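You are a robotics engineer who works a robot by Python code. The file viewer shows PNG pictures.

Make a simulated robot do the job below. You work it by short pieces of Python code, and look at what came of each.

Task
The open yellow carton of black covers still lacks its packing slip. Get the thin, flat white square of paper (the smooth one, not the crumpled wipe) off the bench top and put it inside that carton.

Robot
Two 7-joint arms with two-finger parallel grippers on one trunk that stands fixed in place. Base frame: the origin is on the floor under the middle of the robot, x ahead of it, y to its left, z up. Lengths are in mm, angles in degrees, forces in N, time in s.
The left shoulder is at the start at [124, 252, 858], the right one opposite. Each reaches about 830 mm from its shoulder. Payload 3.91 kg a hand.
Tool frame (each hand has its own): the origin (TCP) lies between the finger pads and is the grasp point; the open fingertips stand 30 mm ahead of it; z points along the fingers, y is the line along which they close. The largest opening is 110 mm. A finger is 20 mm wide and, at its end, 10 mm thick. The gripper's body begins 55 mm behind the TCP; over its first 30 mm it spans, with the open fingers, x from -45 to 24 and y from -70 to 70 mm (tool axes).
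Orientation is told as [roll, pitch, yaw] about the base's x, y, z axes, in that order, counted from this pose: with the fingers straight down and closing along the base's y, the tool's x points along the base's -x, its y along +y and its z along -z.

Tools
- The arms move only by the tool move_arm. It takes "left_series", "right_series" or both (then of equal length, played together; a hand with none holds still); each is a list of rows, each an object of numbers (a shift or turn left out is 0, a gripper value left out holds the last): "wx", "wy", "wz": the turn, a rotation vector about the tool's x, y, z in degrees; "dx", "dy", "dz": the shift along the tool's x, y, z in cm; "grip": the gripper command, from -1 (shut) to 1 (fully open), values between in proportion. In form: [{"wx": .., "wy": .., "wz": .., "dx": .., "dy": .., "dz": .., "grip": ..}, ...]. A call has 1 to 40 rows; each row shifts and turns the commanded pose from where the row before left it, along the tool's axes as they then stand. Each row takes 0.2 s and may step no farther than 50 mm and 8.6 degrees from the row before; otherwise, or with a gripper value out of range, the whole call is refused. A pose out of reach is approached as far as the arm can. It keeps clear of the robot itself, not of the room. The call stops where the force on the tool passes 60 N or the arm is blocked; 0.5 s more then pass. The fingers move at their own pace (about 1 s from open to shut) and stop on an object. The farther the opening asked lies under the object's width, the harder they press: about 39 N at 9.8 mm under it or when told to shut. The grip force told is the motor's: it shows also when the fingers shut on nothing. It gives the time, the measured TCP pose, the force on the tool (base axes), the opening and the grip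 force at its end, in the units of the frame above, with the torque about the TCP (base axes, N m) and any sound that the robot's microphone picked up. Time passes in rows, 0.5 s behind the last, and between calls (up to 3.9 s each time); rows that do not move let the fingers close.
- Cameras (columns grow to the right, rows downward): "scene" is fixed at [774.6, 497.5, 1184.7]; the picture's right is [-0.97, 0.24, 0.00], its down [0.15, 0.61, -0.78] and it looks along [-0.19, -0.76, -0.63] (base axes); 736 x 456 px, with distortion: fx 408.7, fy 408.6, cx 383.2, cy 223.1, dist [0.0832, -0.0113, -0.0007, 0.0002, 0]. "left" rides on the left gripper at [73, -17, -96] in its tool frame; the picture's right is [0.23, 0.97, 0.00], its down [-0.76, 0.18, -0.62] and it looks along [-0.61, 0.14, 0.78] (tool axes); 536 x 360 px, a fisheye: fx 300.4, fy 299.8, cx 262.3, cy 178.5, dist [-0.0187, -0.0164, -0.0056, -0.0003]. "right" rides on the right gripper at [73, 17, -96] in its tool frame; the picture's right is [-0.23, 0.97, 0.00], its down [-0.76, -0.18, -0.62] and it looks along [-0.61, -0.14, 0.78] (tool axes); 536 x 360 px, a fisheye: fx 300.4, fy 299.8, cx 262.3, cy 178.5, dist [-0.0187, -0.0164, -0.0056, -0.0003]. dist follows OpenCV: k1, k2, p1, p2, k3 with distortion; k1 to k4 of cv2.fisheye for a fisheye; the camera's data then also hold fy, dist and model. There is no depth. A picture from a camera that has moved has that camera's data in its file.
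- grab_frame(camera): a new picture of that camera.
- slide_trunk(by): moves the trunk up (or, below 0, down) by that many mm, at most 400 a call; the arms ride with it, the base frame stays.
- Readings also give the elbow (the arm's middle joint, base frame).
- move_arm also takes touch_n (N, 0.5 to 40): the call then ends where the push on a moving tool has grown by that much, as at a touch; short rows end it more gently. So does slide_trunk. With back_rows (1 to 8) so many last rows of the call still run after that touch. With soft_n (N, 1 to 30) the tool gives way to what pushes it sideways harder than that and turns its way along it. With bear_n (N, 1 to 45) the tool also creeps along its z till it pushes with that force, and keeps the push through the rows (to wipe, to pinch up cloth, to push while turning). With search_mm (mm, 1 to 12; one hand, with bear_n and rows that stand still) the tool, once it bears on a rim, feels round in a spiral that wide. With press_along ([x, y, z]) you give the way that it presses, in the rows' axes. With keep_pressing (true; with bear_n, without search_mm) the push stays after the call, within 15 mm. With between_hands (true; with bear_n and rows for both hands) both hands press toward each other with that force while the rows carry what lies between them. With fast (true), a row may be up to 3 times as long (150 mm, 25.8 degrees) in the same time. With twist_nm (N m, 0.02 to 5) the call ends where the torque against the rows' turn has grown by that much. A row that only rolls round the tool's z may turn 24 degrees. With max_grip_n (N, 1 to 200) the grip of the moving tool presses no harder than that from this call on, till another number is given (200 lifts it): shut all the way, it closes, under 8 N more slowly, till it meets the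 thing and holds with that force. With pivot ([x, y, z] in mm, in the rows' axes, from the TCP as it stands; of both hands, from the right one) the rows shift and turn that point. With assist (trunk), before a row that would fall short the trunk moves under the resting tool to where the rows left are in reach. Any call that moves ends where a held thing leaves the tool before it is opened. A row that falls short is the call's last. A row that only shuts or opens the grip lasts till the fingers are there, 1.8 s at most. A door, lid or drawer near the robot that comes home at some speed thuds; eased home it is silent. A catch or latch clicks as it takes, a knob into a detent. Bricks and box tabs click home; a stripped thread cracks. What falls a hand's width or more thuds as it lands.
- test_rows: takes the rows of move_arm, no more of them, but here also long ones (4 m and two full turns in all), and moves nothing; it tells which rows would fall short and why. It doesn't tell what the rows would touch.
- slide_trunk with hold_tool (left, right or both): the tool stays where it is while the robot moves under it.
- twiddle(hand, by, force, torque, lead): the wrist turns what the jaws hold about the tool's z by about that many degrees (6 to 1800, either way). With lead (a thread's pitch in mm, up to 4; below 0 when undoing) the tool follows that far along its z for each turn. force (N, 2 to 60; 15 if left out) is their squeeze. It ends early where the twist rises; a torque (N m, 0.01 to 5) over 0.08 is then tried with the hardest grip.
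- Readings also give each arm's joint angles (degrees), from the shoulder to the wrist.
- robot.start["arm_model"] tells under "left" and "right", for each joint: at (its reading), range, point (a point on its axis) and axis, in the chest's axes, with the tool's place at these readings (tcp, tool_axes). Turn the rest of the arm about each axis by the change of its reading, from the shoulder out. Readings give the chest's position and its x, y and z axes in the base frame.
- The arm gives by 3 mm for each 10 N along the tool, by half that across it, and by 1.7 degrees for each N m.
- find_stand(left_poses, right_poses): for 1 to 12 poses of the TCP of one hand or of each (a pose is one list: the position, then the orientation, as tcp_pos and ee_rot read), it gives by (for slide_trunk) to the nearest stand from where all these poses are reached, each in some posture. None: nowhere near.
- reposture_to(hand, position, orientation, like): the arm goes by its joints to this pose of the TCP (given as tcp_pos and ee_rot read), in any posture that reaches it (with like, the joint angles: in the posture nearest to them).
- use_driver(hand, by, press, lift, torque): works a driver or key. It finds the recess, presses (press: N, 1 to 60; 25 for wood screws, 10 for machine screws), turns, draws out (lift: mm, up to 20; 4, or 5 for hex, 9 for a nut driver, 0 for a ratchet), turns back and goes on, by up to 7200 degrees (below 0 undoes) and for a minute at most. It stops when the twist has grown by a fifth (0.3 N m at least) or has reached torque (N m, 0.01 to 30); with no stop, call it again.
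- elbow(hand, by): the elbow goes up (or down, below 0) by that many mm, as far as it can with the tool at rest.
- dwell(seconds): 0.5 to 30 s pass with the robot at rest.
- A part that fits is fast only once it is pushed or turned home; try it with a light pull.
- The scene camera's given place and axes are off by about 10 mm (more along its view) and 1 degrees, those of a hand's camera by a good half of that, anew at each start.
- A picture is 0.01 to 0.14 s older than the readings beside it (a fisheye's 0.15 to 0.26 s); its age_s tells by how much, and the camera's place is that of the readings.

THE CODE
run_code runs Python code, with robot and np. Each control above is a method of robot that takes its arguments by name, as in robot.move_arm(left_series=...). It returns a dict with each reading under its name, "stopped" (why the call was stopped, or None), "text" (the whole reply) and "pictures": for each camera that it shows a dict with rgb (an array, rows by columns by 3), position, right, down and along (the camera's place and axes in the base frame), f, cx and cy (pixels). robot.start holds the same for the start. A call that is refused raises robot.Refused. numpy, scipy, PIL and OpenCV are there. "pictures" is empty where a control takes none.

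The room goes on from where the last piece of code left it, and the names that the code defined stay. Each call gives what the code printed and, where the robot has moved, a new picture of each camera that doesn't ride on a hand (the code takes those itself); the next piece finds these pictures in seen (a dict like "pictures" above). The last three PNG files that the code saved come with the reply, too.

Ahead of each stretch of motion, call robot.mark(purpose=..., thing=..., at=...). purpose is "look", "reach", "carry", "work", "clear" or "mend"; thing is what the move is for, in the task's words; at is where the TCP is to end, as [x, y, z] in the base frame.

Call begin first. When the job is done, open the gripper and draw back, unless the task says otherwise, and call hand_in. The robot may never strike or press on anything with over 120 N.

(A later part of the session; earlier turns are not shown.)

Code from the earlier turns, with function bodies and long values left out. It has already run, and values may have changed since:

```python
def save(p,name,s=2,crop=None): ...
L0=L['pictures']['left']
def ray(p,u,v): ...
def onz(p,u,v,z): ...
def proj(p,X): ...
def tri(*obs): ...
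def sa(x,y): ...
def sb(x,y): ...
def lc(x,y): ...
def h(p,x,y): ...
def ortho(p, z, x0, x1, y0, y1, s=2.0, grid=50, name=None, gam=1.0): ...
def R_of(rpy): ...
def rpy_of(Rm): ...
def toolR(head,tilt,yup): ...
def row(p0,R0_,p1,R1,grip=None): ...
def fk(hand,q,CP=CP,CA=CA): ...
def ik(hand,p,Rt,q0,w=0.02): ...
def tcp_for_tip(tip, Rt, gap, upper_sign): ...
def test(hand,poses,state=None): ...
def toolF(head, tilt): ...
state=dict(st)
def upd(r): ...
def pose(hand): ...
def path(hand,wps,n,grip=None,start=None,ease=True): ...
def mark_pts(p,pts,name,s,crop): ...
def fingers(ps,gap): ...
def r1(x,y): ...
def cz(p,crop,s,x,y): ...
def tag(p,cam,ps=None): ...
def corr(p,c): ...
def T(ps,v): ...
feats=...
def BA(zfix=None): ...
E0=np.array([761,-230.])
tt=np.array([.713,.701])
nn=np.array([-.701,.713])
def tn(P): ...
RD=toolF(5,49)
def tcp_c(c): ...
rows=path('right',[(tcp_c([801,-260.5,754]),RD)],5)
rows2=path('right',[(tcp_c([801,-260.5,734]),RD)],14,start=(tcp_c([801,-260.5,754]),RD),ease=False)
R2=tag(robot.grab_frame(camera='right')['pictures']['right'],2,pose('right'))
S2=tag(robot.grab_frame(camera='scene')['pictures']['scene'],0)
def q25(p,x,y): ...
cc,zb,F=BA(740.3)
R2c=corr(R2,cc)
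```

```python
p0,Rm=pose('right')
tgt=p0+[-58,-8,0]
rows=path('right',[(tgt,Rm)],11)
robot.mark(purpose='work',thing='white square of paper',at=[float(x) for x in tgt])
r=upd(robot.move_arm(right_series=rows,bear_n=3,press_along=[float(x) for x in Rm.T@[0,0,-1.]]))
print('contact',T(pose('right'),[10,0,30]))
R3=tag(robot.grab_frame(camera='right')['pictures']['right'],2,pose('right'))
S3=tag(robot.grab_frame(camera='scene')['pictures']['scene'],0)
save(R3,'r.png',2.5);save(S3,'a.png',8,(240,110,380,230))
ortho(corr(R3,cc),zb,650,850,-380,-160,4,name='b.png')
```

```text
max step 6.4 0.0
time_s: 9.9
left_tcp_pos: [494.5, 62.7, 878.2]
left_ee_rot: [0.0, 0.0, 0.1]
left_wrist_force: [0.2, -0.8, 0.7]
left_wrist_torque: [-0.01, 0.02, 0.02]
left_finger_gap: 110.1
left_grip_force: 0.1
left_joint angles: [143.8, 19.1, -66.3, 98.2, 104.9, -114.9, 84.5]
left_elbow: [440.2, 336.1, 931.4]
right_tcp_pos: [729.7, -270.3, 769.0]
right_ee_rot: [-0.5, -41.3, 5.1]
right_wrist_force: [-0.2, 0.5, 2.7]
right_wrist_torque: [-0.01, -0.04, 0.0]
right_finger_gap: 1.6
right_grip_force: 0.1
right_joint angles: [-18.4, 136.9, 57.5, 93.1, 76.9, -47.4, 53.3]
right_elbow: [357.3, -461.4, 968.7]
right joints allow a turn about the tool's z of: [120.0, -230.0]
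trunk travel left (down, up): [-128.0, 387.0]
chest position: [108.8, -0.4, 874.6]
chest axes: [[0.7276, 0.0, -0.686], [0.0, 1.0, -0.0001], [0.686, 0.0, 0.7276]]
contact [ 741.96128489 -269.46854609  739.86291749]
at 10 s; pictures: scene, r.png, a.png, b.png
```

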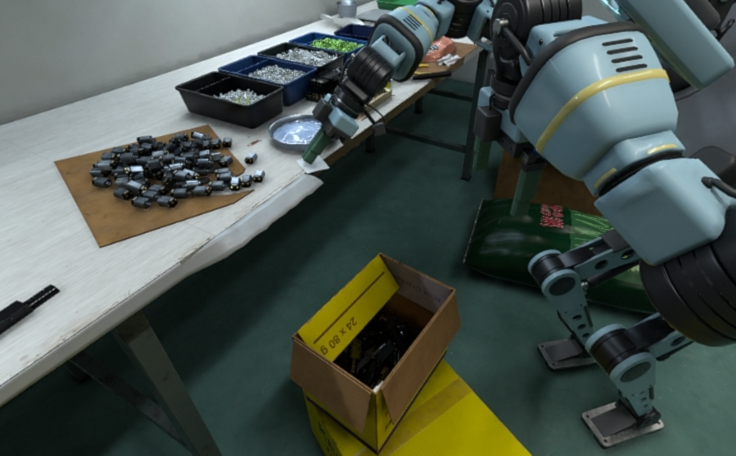

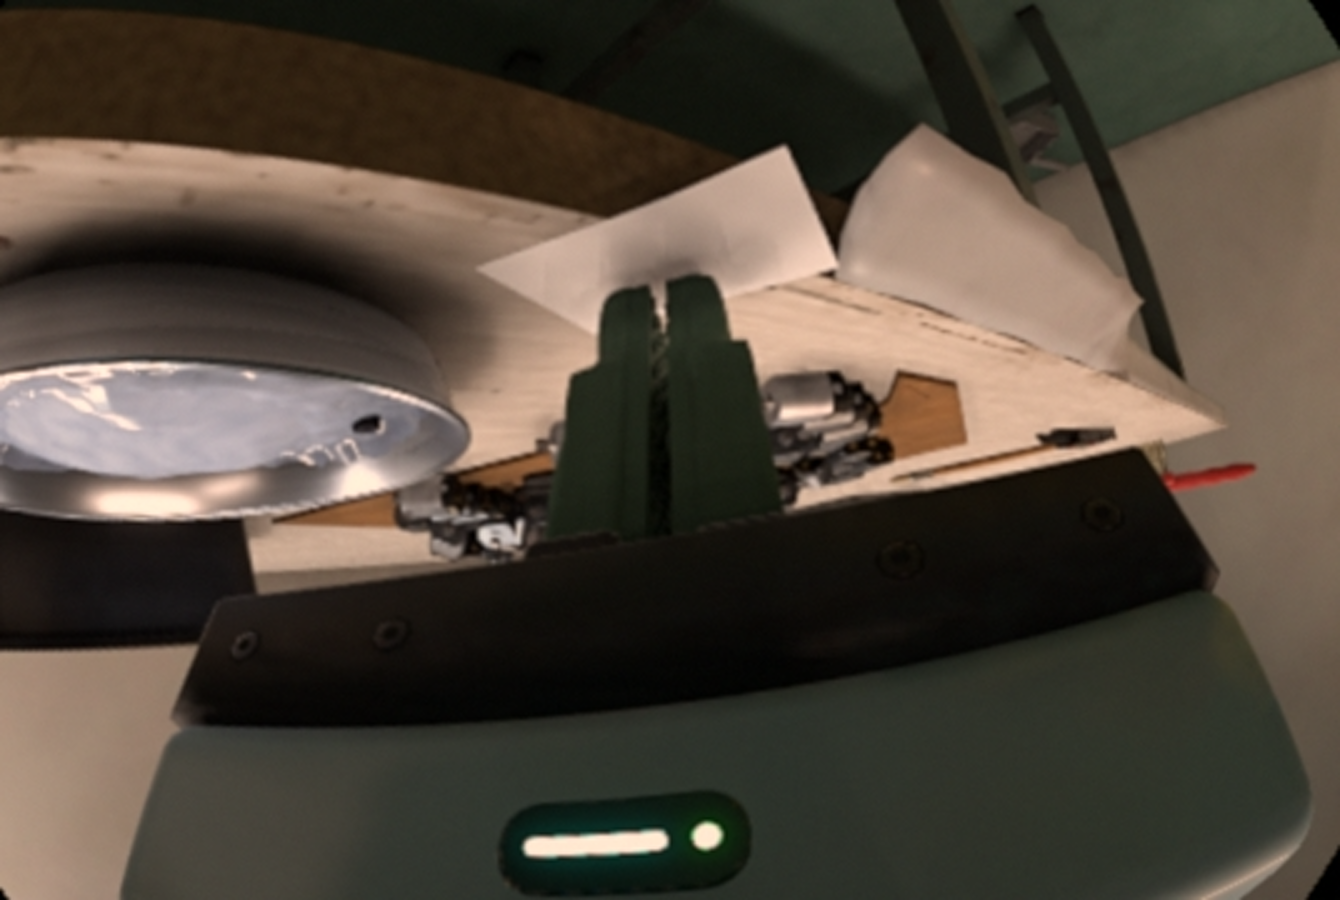

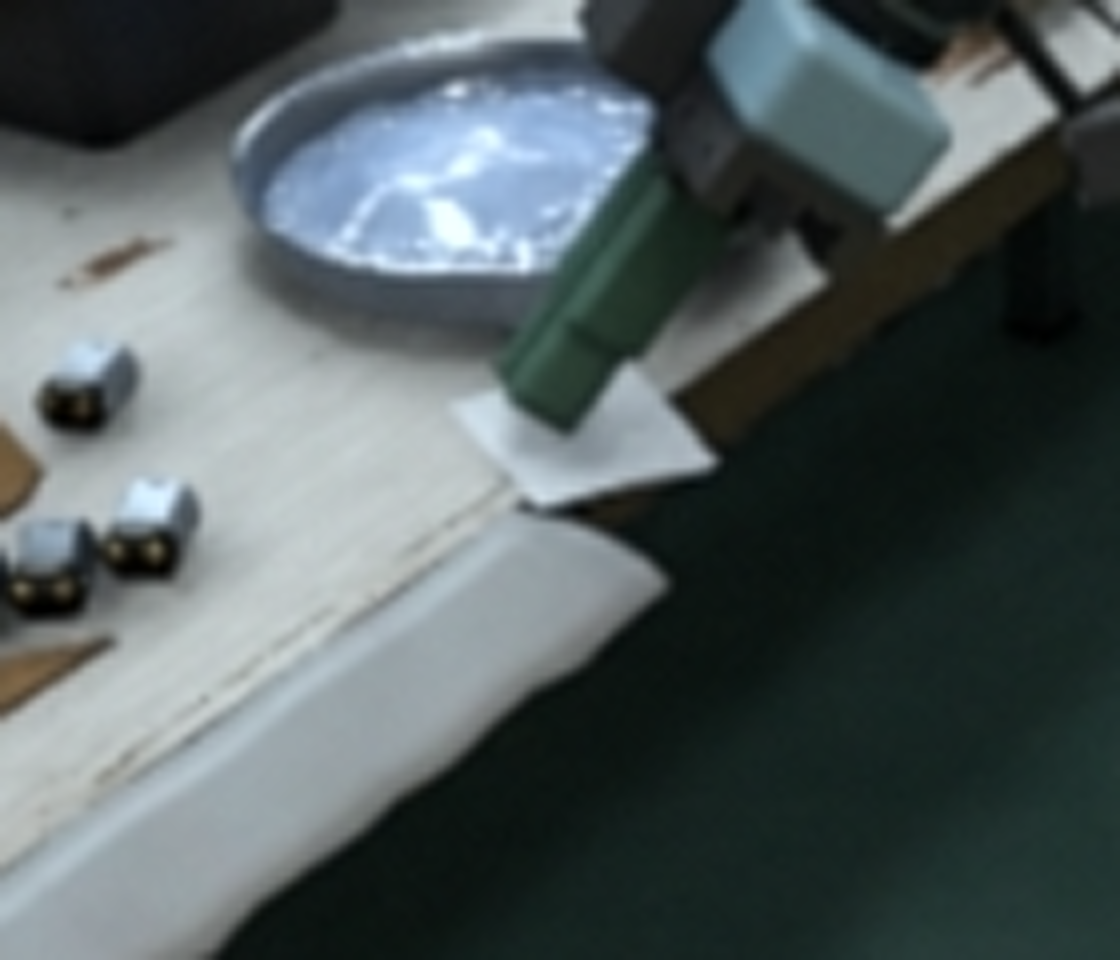

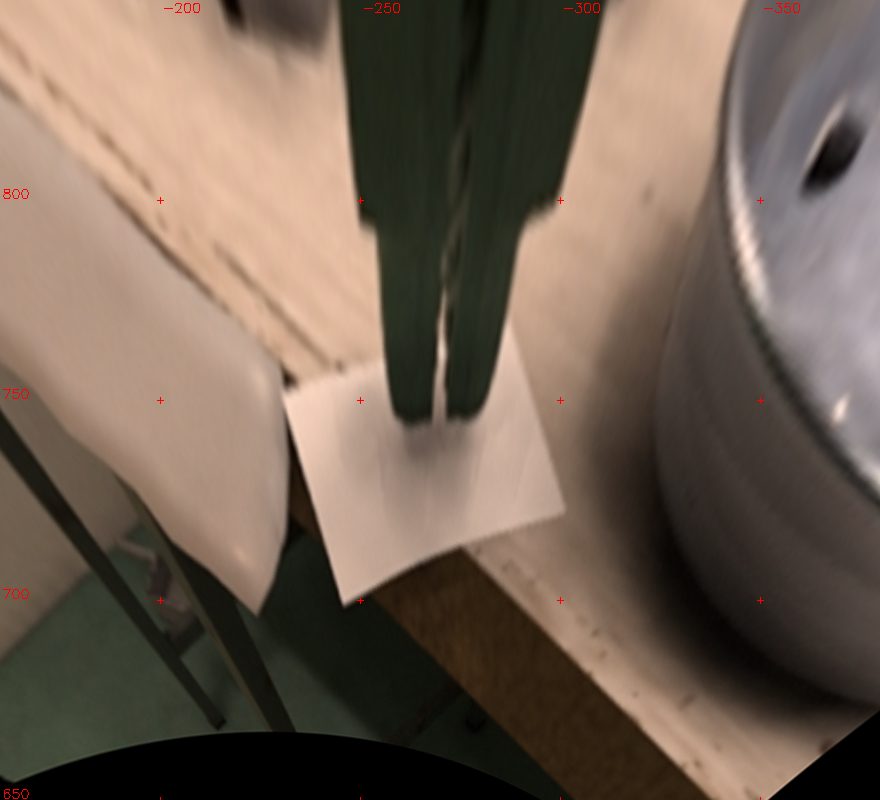

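```python
p0,Rm=pose('right')
RR=toolF(10,60);tgt=np.array([640,-350,875.])
a=[row(p0,Rm,p0+[0,0,d],Rm) for d in (3,6,12)]
b=path('right',[(p0+[-18,-16,62],Rm),(tgt,RR)],7,start=(p0+[0,0,21],Rm))
rows=a+b
print(robot.test_rows(right_series=rows)['text'])
robot.mark(purpose='clear',thing='white square of paper',at=[float(x) for x in tgt])
r=upd(robot.move_arm(right_series=rows))
R4=tag(robot.grab_frame(camera='right')['pictures']['right'],2,pose('right'))
S4=tag(robot.grab_frame(camera='scene')['pictures']['scene'],0)
save(R4,'r.png',2.5);save(S4,'a.png',8,(240,110,380,230))
ortho(corr(R4,cc),zb,650,850,-380,-160,4,name='b.png')
```

```text
max step 30.2 3.5
every row is in reach
time_s: 12.5
left_tcp_pos: [494.6, 62.6, 878.2]
left_ee_rot: [0.0, 0.0, 0.1]
left_wrist_force: [0.4, 0.0, -0.5]
left_wrist_torque: [0.02, 0.02, 0.05]
left_finger_gap: 110.1
left_grip_force: 0.0
left_joint angles: [143.8, 19.1, -66.3, 98.2, 104.9, -114.9, 84.5]
left_elbow: [440.2, 336.1, 931.4]
right_tcp_pos: [639.7, -352.0, 873.2]
right_ee_rot: [0.1, -29.9, 9.9]
right_wrist_force: [0.2, 0.0, 0.1]
right_wrist_torque: [-0.02, 0.0, -0.01]
right_finger_gap: 1.6
right_grip_force: 0.1
right_joint angles: [-2.4, 123.2, 60.2, 96.0, 100.8, -69.1, 26.1]
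right_elbow: [279.4, -515.5, 993.6]
right joints allow a turn about the tool's z of: [150.0, -190.0]
trunk travel left (down, up): [-128.0, 387.0]
chest position: [108.9, -0.5, 874.6]
chest axes: [[0.7275, -0.0001, -0.6861], [0.0001, 1.0, -0.0001], [0.6861, 0.0, 0.7275]]
at 13 s; pictures: scene, r.png, a.png, b.png
```

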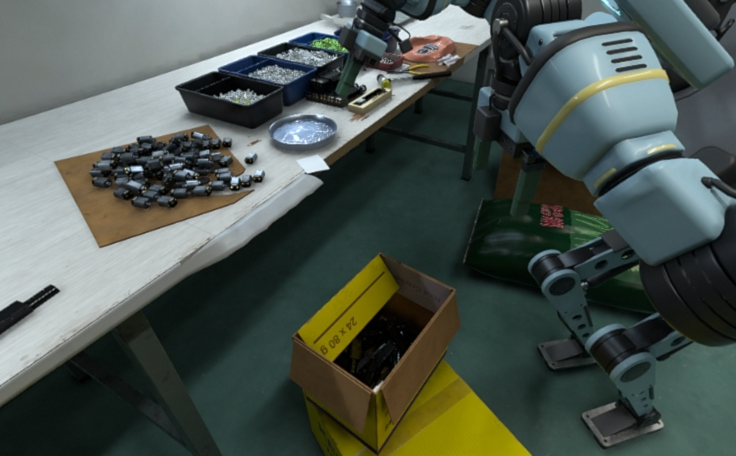

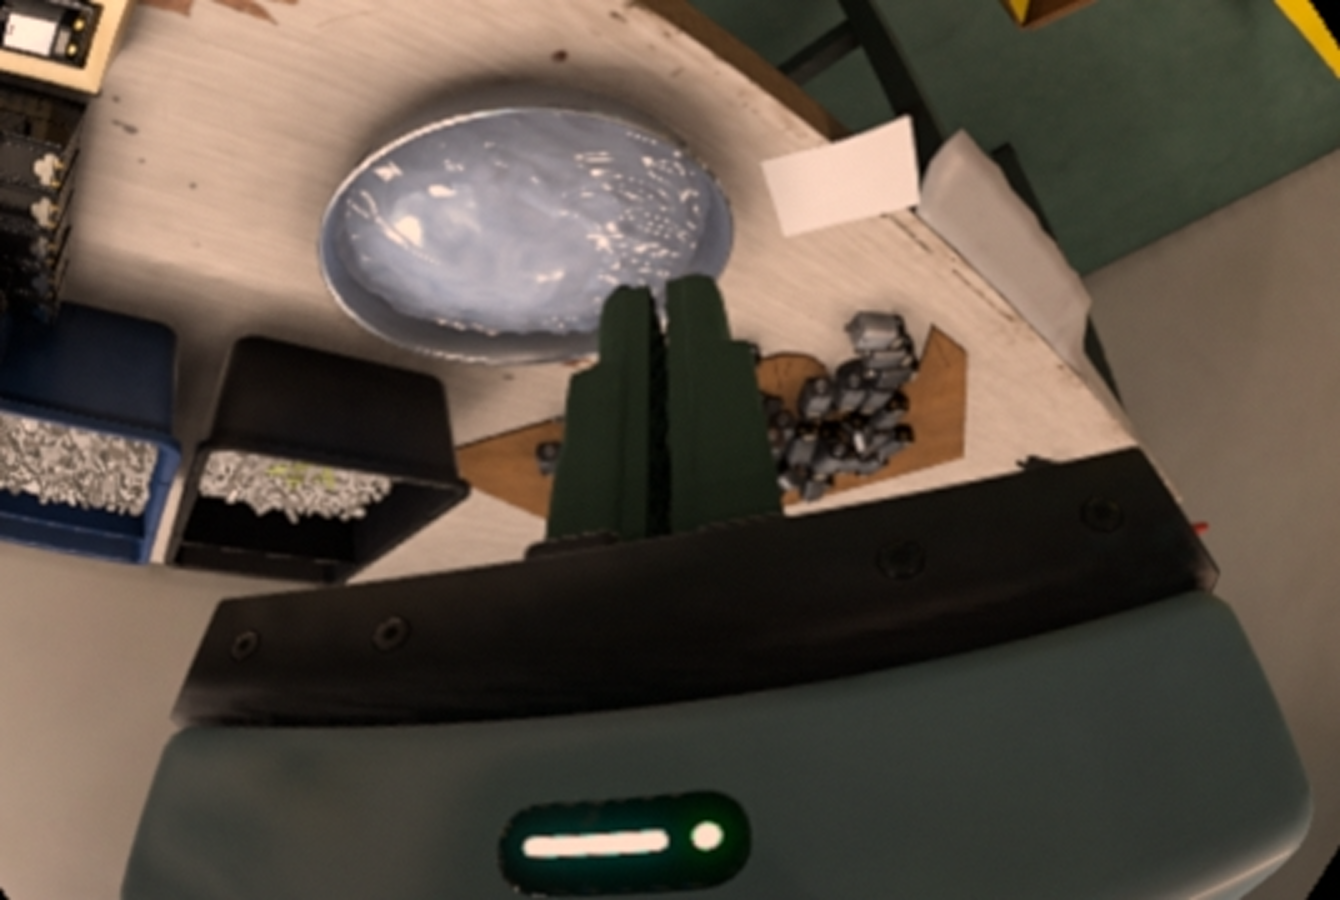

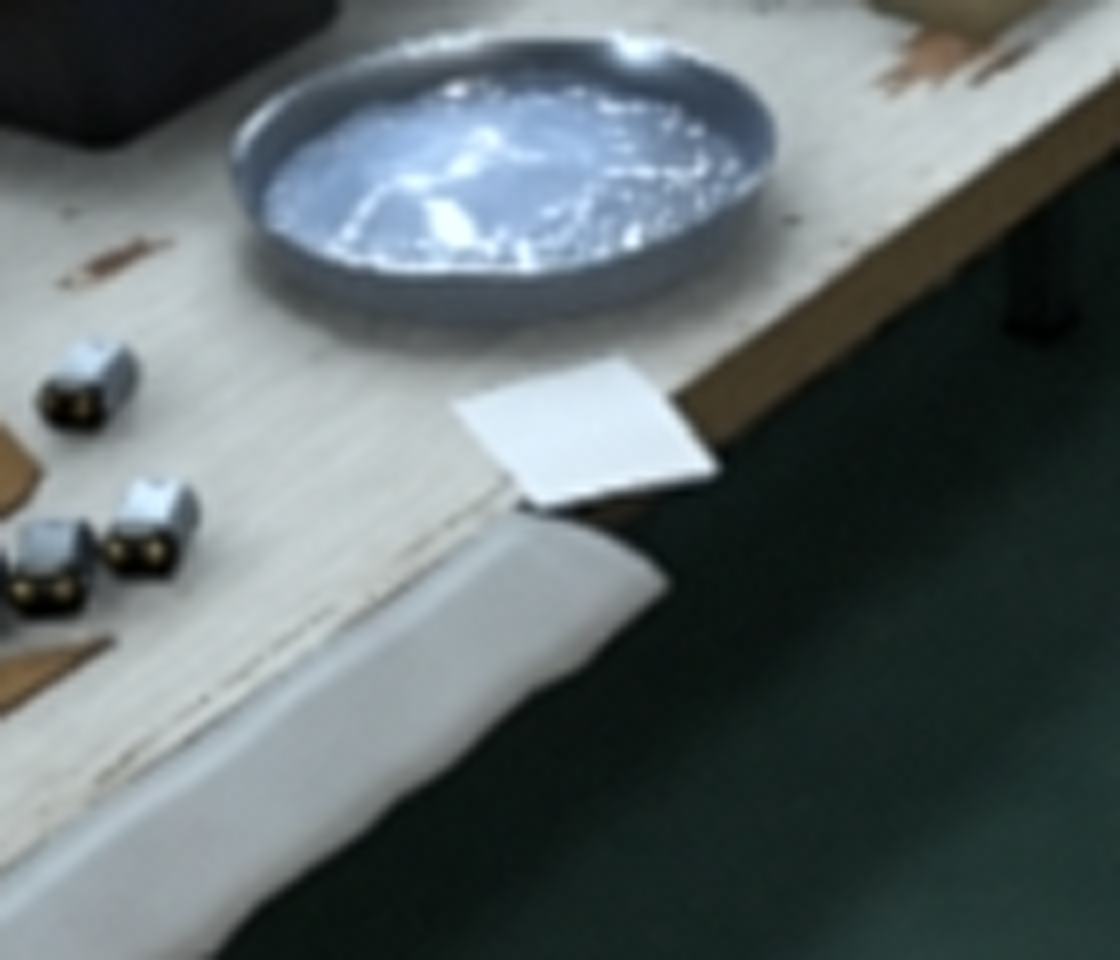

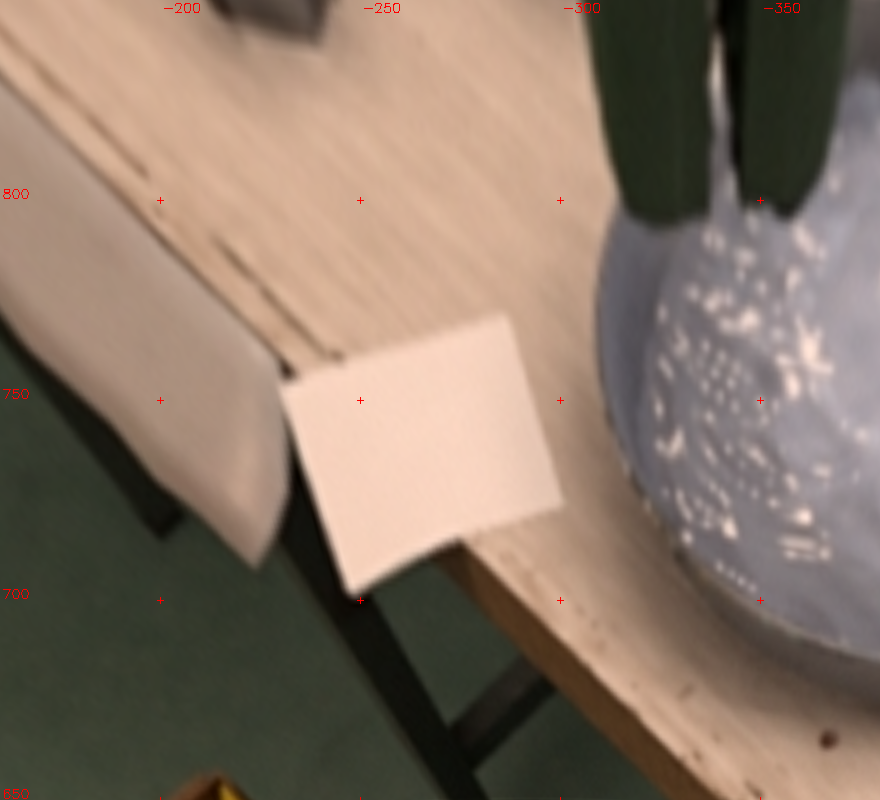

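```python
def s8(p,x,y): return cz(p,(240,110),8,x,y)
feats['A2']=(1,[q25(R4,761,163),s8(S4,620,354)]);feats['B2']=(1,[q25(R4,786,237),s8(S4,451,406)])
feats['C2']=(0,[q25(R4,920,203),s8(S4,538,510)]);feats['D2']=(0,[q25(R4,910,114),s8(S4,722,470)])
feats['strip'][1].extend([q25(R4,961,128),q25(R3,923,123)]) if len(feats['strip'][1])==2 else None
feats['card'][1].extend([q25(R4,933,324),q25(R3,898,371)]) if len(feats['card'][1])==3 else None
cc,zb,F=BA(740.3)
for n in ('A2','B2','C2','D2','strip','c1','c2','c3','c4','f1'): print(n,tn(F[n]),F[n][2].round(1))
for p_,pts in ((R4,[(640,2),(830,140),(917,208)]),(R3,[(100,137),(400,170),(610,217),(838,275)])):
    print([tn(onz(corr(p_,cc),*q25(p_,*c)[1:],zb)) for c in pts])
def W(t,n,z): return np.r_[E0+t*tt+n*nn,z]
RP=toolR(-45,0,0)
pre=W(-46,65,739)-30*RP[:,2];pin=W(-46,4,739)-30*RP[:,2]
print(pre,pin)
rows=path('left',[(pre,RP)],18)
rows+=path('left',[(pin,RP)],4,start=(pre,RP))
print(robot.test_rows(left_series=rows)['text'])
```

```text
cost 24.54029228948074 cams [[ -0.36   8.85   2.25   0.02  -0.87  -0.47]
 [  5.71  -3.77   0.25   0.22   0.85   0.25]
 [  1.64  -2.17 -11.61   0.12  -0.11   0.31]] zb 740.7397546807164
A [ 783.9 -293.2  740.7] [[0.0, -0.0], [0.1, 0.0], [-0.3, 0.2]]
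B [ 831.5 -279.   740.8] [[0.0, -0.0], [-0.3, 0.3], [-0.3, -0.3]]
C [ 814.4 -222.2  740.7] [[0.0, -0.1], [-0.2, -0.3]]
D [ 766.6 -236.4  740.8] [[-0.3, -0.2], [0.1, 0.2], [0.9, 1.4]]
card [ 859.7 -192.2  741. ] [[-0.2, -0.6], [-0.1, 0.4], [0.4, -0.1], [-0.6, 0.4], [0.0, 0.6]]
card2 [1094.   -87.8  742.1] [[-0.0, -0.8], [-0.1, 0.1], [-0.3, -0.3]]
card3 [ 962.9 -510.9  740.9] [[-1.0, 0.1], [-0.0, -0.2], [0.9, -0.4]]
scuff [ 603.8 -462.2  739.9] [[0.9, -0.8], [0.1, 0.5]]
strip [ 725.1 -211.3  722.8] [[-0.1, 0.1], [0.3, -0.4], [0.1, -0.4], [-0.1, 0.4]]
c1 [ 609.6 -221.3  488.6] [[-0.4, -0.2], [0.2, -1.0], [0.2, 0.6]]
c2 [473.8 -63.1 484.3] [[-0.8, 0.3], [-0.2, -0.9], [0.4, 0.2]]
c3 [703.4 129.8 484.5] [[0.7, 0.2], [-0.2, 0.0], [-0.2, 0.8]]
c4 [838.1 -28.3 488. ] [[-0.1, -0.1], [0.1, -0.1]]
f1 [ 574.9 -159.6  419.3] [[-0.0, -0.0], [0.0, -0.0]]
head [ 480.7 -635.4  751.8] [[0.5, 0.6], [-0.1, 0.3]]
dot [ 804.8 -322.4  740.2] [[-1.6, -0.2], [1.1, 0.3]]
A2 [ 724.7 -300.6  740.7] [[-0.0, 0.0], [0.1, 0.0]]
B2 [ 772.1 -285.7  740.6] [[0.1, -0.1], [-0.1, -0.2]]
C2 [ 755.1 -228.4  739.5] [[0.0, -0.0], [-0.0, -0.0]]
D2 [ 706.4 -243.6  734.8] [[0.0, -0.1], [-0.2, -0.1]]
A2 (-75.4, -24.9) 740.7
B2 (-31.2, -47.5) 740.6
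C2 (-3.1, 5.2) 739.5
D2 (-48.5, 28.6) 734.8
strip (-12.5, 38.5) 722.8
c1 (-101.9, 112.3) 488.6
c2 (-87.7, 320.3) 484.3
c3 (211.1, 296.9) 484.5
c4 (196.3, 89.7) 488.0
f1 (-83.3, 180.7) 419.3
[(-159.1, -0.2), (-65.5, 0.4), (-2.7, 3.0)]
[(-147.8, 1.3), (-103.3, 2.2), (-65.2, 1.5), (-2.6, 3.2)]
[ 661.42379656 -194.68779656  739.        ] [ 704.18479656 -238.18079656  739.        ]
max step 20.8 6.1
max step 15.2 0.0
every row is in reach
at 13 s; pictures: scene
```

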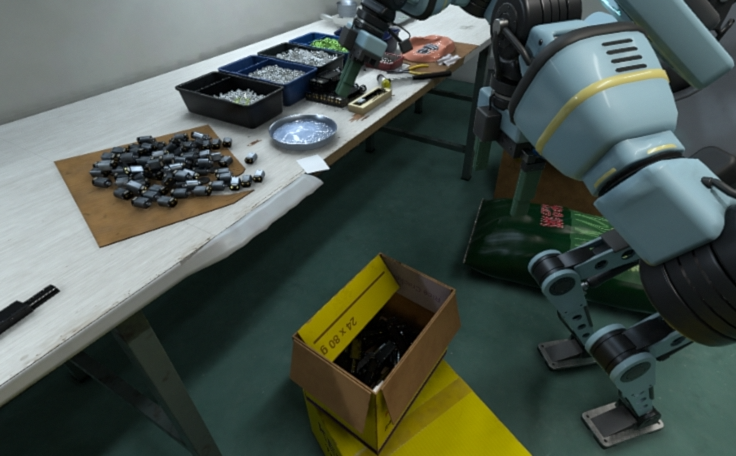

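```python
rows=path('left',[(pre,RP)],16,grip=(1,-0.3))
robot.mark(purpose='reach',thing='white square of paper',at=[float(x) for x in pre])
r=upd(robot.move_arm(left_series=rows))
L5=tag(robot.grab_frame(camera='left')['pictures']['left'],1,pose('left'))
R5=tag(robot.grab_frame(camera='right')['pictures']['right'],2,pose('right'))
S5=tag(robot.grab_frame(camera='scene')['pictures']['scene'],0)
g=state['left_finger_gap']
pts=np.vstack([fingers(pose('left'),g),[F[k] for k in ('A2','B2','C2','D2','strip')],[W(t,0,zb) for t in (-150,-120,-90,20,50,100)]])
mark_pts(corr(L5,cc),pts,'l.png',2.5,(0,0,536,360))
mark_pts(corr(R5,cc),pts,'r.png',5,(270,0,536,160))
mark_pts(corr(S5,cc),pts,'a.png',8,(270,120,420,240))
```

```text
max step 23.7 6.9
time_s: 16.1
left_tcp_pos: [660.6, -193.5, 739.3]
left_ee_rot: [-89.7, 0.0, 45.0]
left_wrist_force: [0.2, 0.1, -0.5]
left_wrist_torque: [-0.02, -0.02, 0.02]
left_finger_gap: 38.3
left_grip_force: 0.0
left_joint angles: [92.8, -4.3, -58.9, 81.7, -5.7, -28.2, 133.8]
left_elbow: [383.9, 201.3, 658.0]
right_tcp_pos: [639.6, -352.0, 873.4]
right_ee_rot: [0.0, -29.9, 9.9]
right_wrist_force: [0.5, 0.2, 0.2]
right_wrist_torque: [-0.03, -0.02, 0.04]
right_finger_gap: 1.6
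right_grip_force: 0.0
right_joint angles: [-2.4, 123.2, 60.2, 96.0, 100.8, -69.1, 26.1]
right_elbow: [279.4, -515.5, 993.6]
left joints allow a turn about the tool's z of: [200.0, -70.0]
trunk travel left (down, up): [-128.0, 387.0]
chest position: [108.9, -0.5, 874.6]
chest axes: [[0.7275, 0.0, -0.6861], [0.0, 1.0, 0.0], [0.6861, 0.0, 0.7275]]
at 16 s; pictures: scene, l.png, r.png, a.png
```

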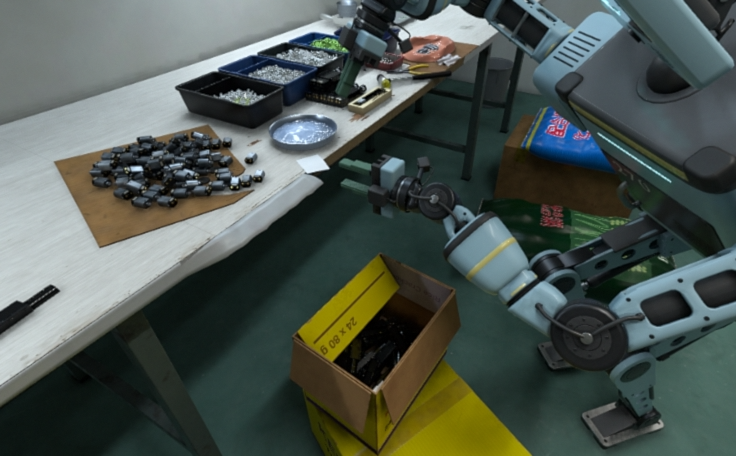

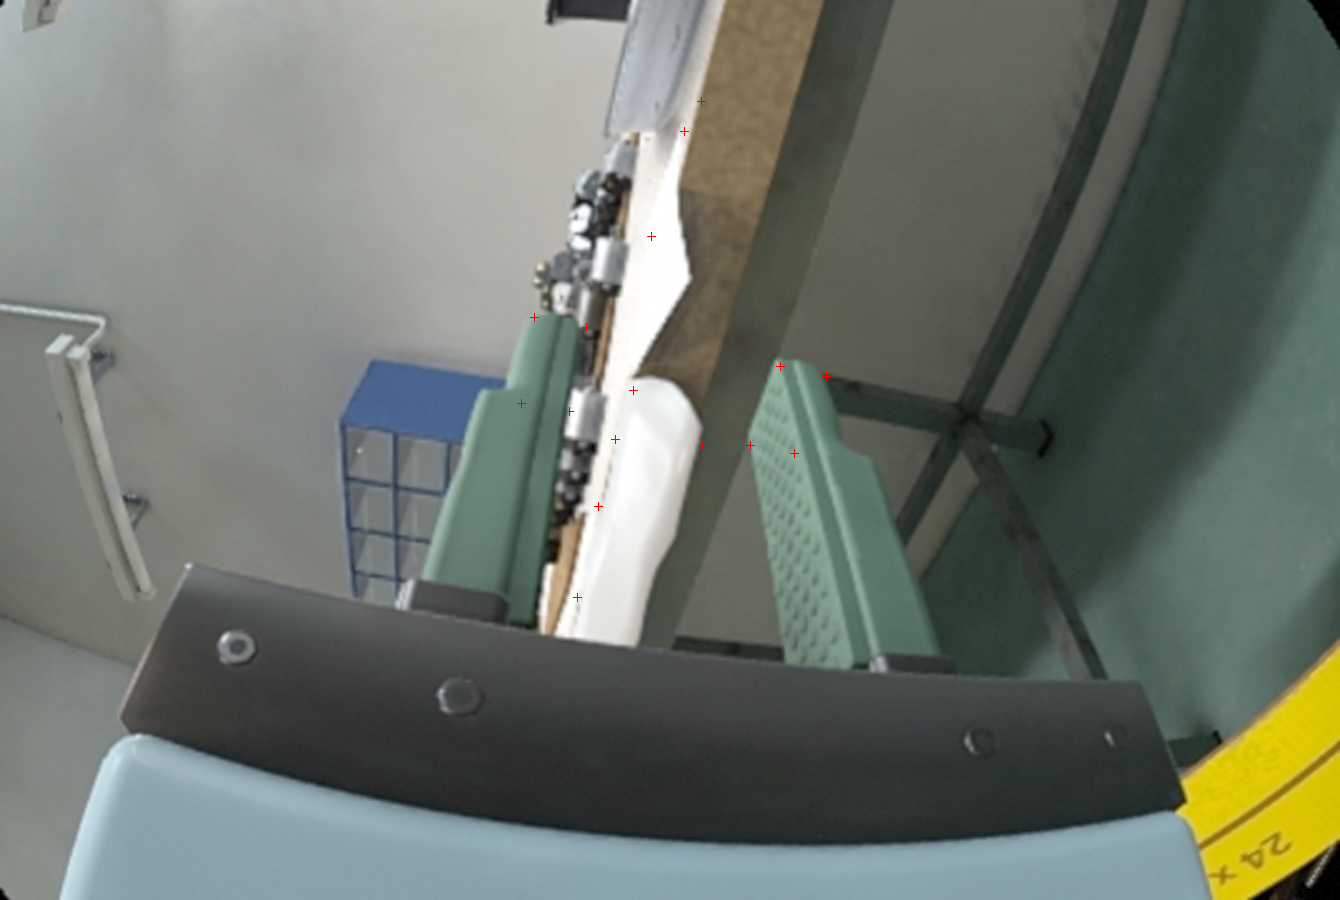

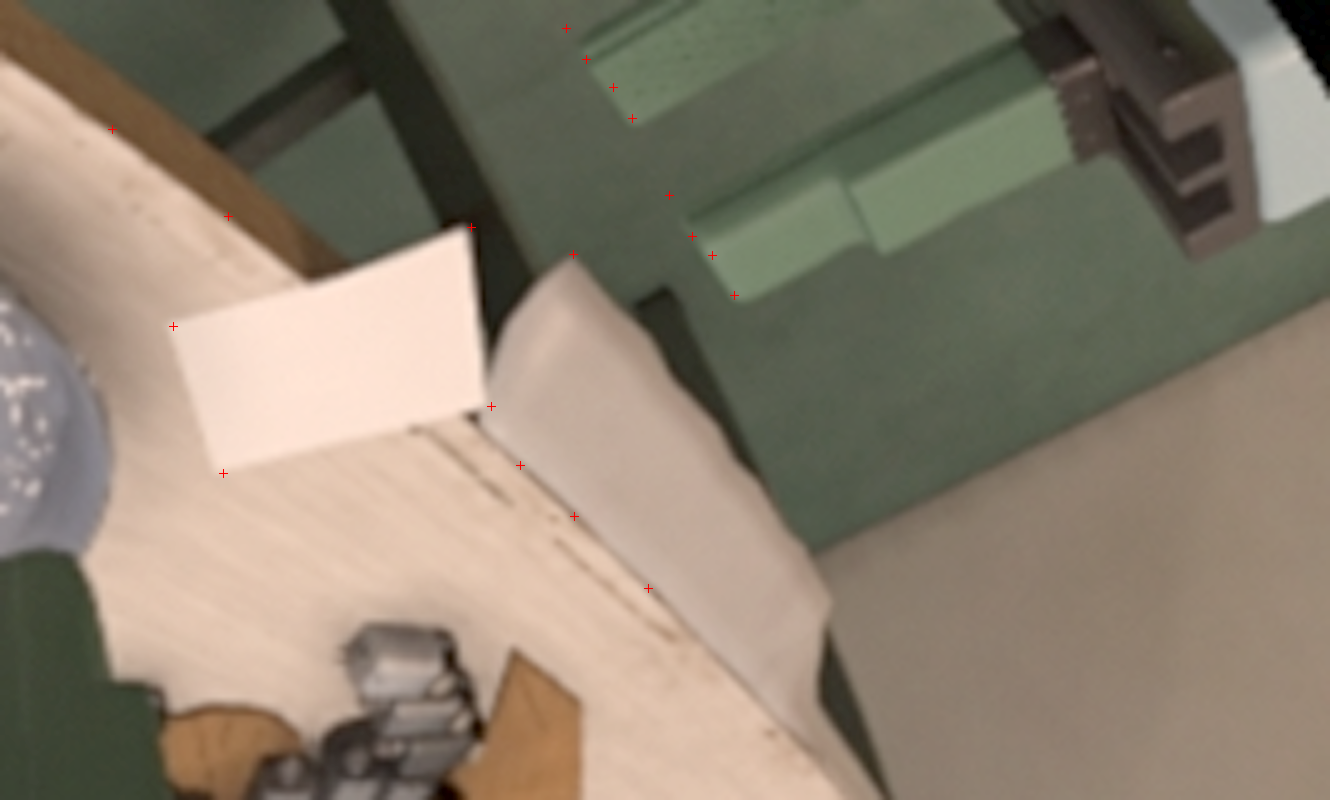

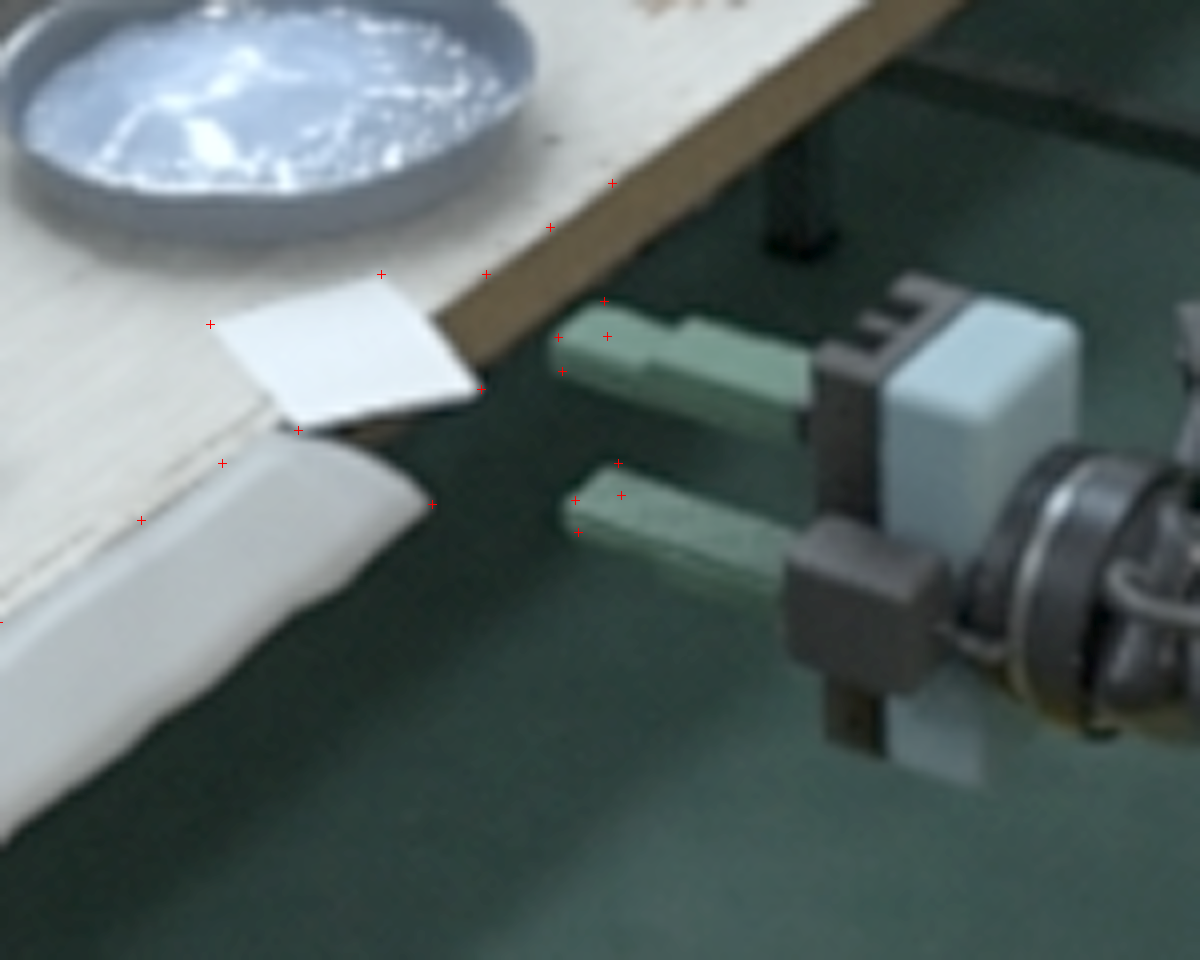

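```python
pin=W(-46,4.5,740)-30*RP[:,2]
rows=path('left',[(pin,RP)],7)
robot.mark(purpose='reach',thing='white square of paper',at=[float(x) for x in pin])
r=upd(robot.move_arm(left_series=rows))
print('tip',tn(T(pose('left'),[0,0,30])),T(pose('left'),[0,0,30]))
def look():
    return (tag(robot.grab_frame(camera='left')['pictures']['left'],1,pose('left')),tag(robot.grab_frame(camera='right')['pictures']['right'],2,pose('right')),tag(robot.grab_frame(camera='scene')['pictures']['scene'],0))
L6,R6,S6=look()
save(L6,'l.png',5,(160,40,380,260));save(R6,'r.png',5,(270,0,536,160));save(S6,'a.png',8,(270,120,420,240))
```

```text
max step 11.9 0.1
time_s: 17.8
left_tcp_pos: [705.0, -238.6, 739.6]
left_ee_rot: [-90.1, -0.3, 45.2]
left_wrist_force: [1.0, -0.7, 0.2]
left_wrist_torque: [-0.02, 0.01, -0.02]
left_finger_gap: 38.3
left_grip_force: 0.2
left_joint angles: [98.7, -14.3, -57.0, 60.2, -8.1, -17.9, 135.3]
left_elbow: [393.0, 146.9, 694.1]
right_tcp_pos: [639.7, -352.0, 873.2]
right_ee_rot: [0.1, -29.9, 9.9]
right_wrist_force: [0.0, -0.2, -0.2]
right_wrist_torque: [0.03, 0.0, -0.01]
right_finger_gap: 1.6
right_grip_force: 0.1
right_joint angles: [-2.5, 123.2, 60.1, 96.0, 100.8, -69.0, 26.1]
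right_elbow: [279.4, -515.5, 993.6]
left joints allow a turn about the tool's z of: [150.0, -30.0]
trunk travel left (down, up): [-128.0, 387.0]
chest position: [108.7, -0.5, 875.1]
chest axes: [[0.7278, 0.0001, -0.6858], [0.0, 1.0, 0.0001], [0.6858, 0.0, 0.7278]]
tip (-45.6, 3.1) [ 726.2868965  -259.73918863  739.65235913]
at 18 s; pictures: scene, l.png, r.png, a.png
```

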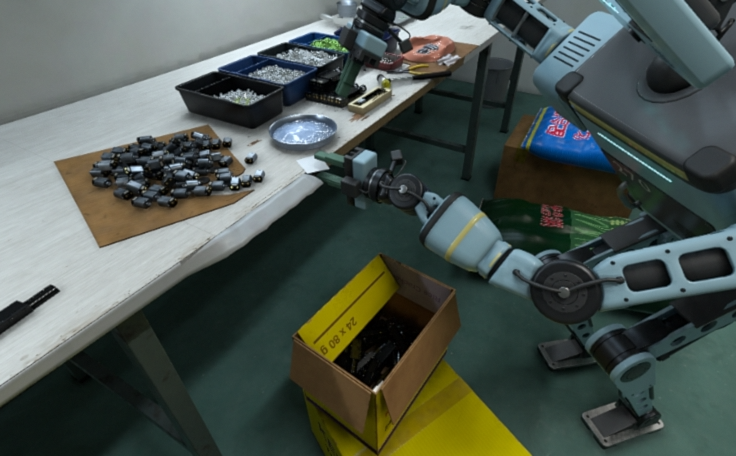

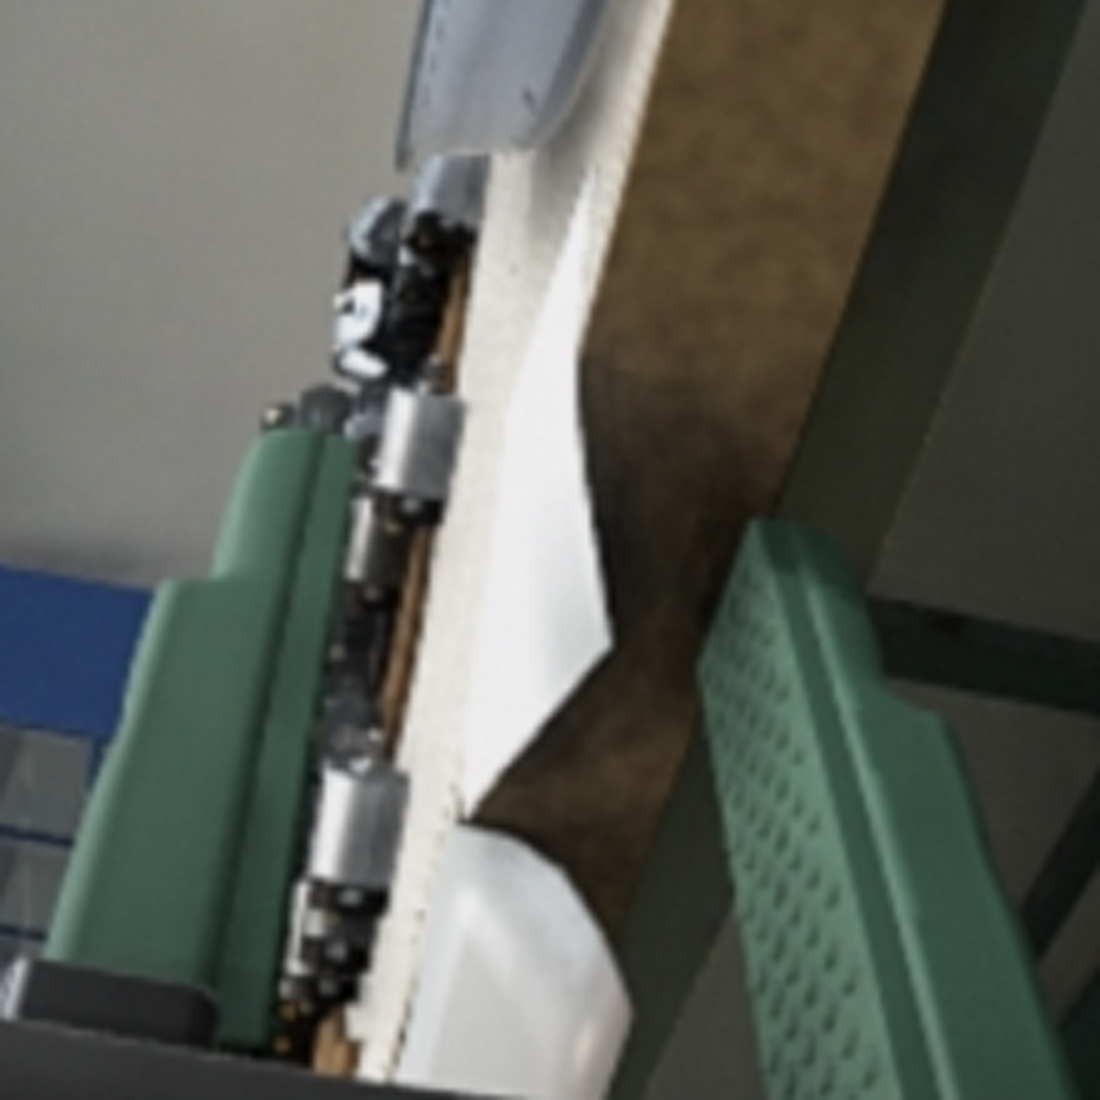

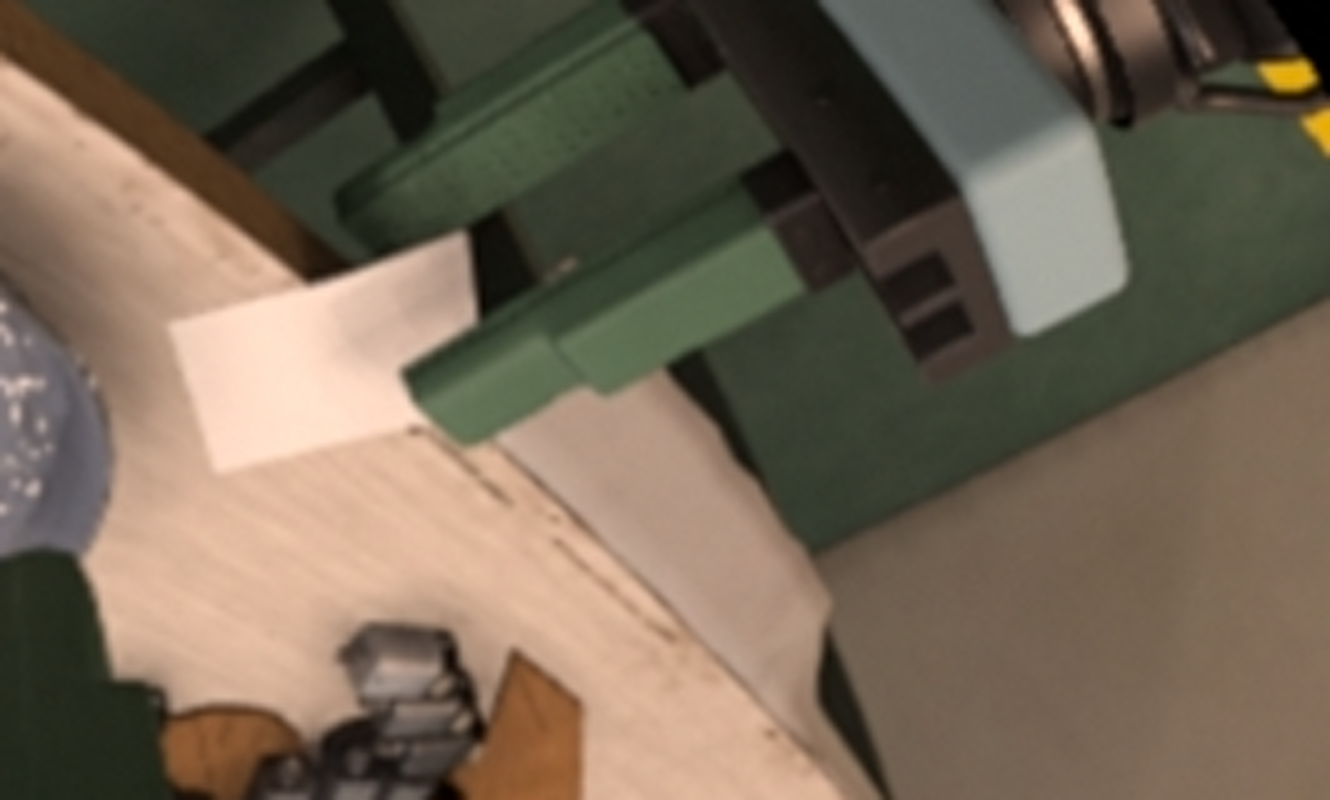

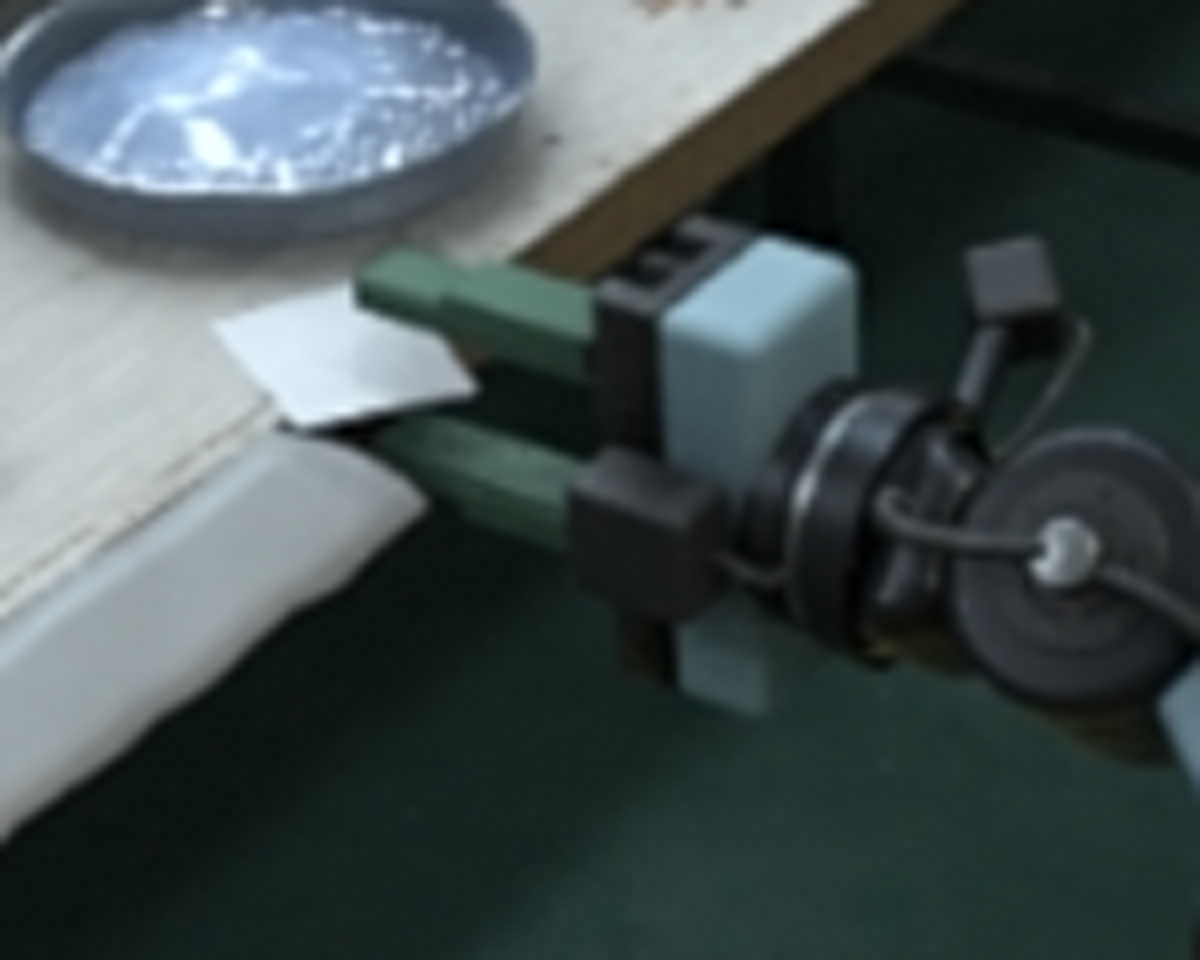

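```python
p0,Rm=pose('left')
rows=[row(p0,Rm,p0+[0,0,0.7],Rm,-0.55),row(p0,Rm,p0+[0,0,0.7],Rm,-0.8),dict(grip=-1.)]
robot.mark(purpose='reach',thing='white square of paper',at=[float(x) for x in p0+[0,0,1.4]])
r=upd(robot.move_arm(left_series=rows))
L7,R7,S7=look()
save(L7,'l.png',5,(160,40,380,260));save(R7,'r.png',5,(270,0,536,160));save(S7,'a.png',8,(270,120,420,240))
```

```text
time_s: 19.0
left_tcp_pos: [705.4, -238.2, 740.2]
left_ee_rot: [-90.4, 0.1, 45.0]
left_wrist_force: [0.1, -0.4, 0.2]
left_wrist_torque: [0.0, -0.01, -0.03]
left_finger_gap: 1.7
left_grip_force: 38.9
left_joint angles: [98.5, -14.6, -56.4, 60.0, -8.4, -17.7, 135.4]
left_elbow: [392.9, 141.5, 693.5]
right_tcp_pos: [639.6, -352.0, 873.3]
right_ee_rot: [0.1, -29.9, 9.9]
right_wrist_force: [0.0, -0.6, -0.5]
right_wrist_torque: [0.01, -0.02, 0.0]
right_finger_gap: 1.6
right_grip_force: 0.0
right_joint angles: [-2.5, 123.2, 60.1, 96.0, 100.8, -69.0, 26.1]
right_elbow: [279.4, -515.5, 993.6]
left joints allow a turn about the tool's z of: [150.0, -30.0]
trunk travel left (down, up): [-128.0, 387.0]
chest position: [108.7, -0.5, 875.1]
chest axes: [[0.7278, 0.0, -0.6858], [0.0, 1.0, 0.0], [0.6858, 0.0, 0.7278]]
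at 19 s; pictures: scene, l.png, r.png, a.png
```

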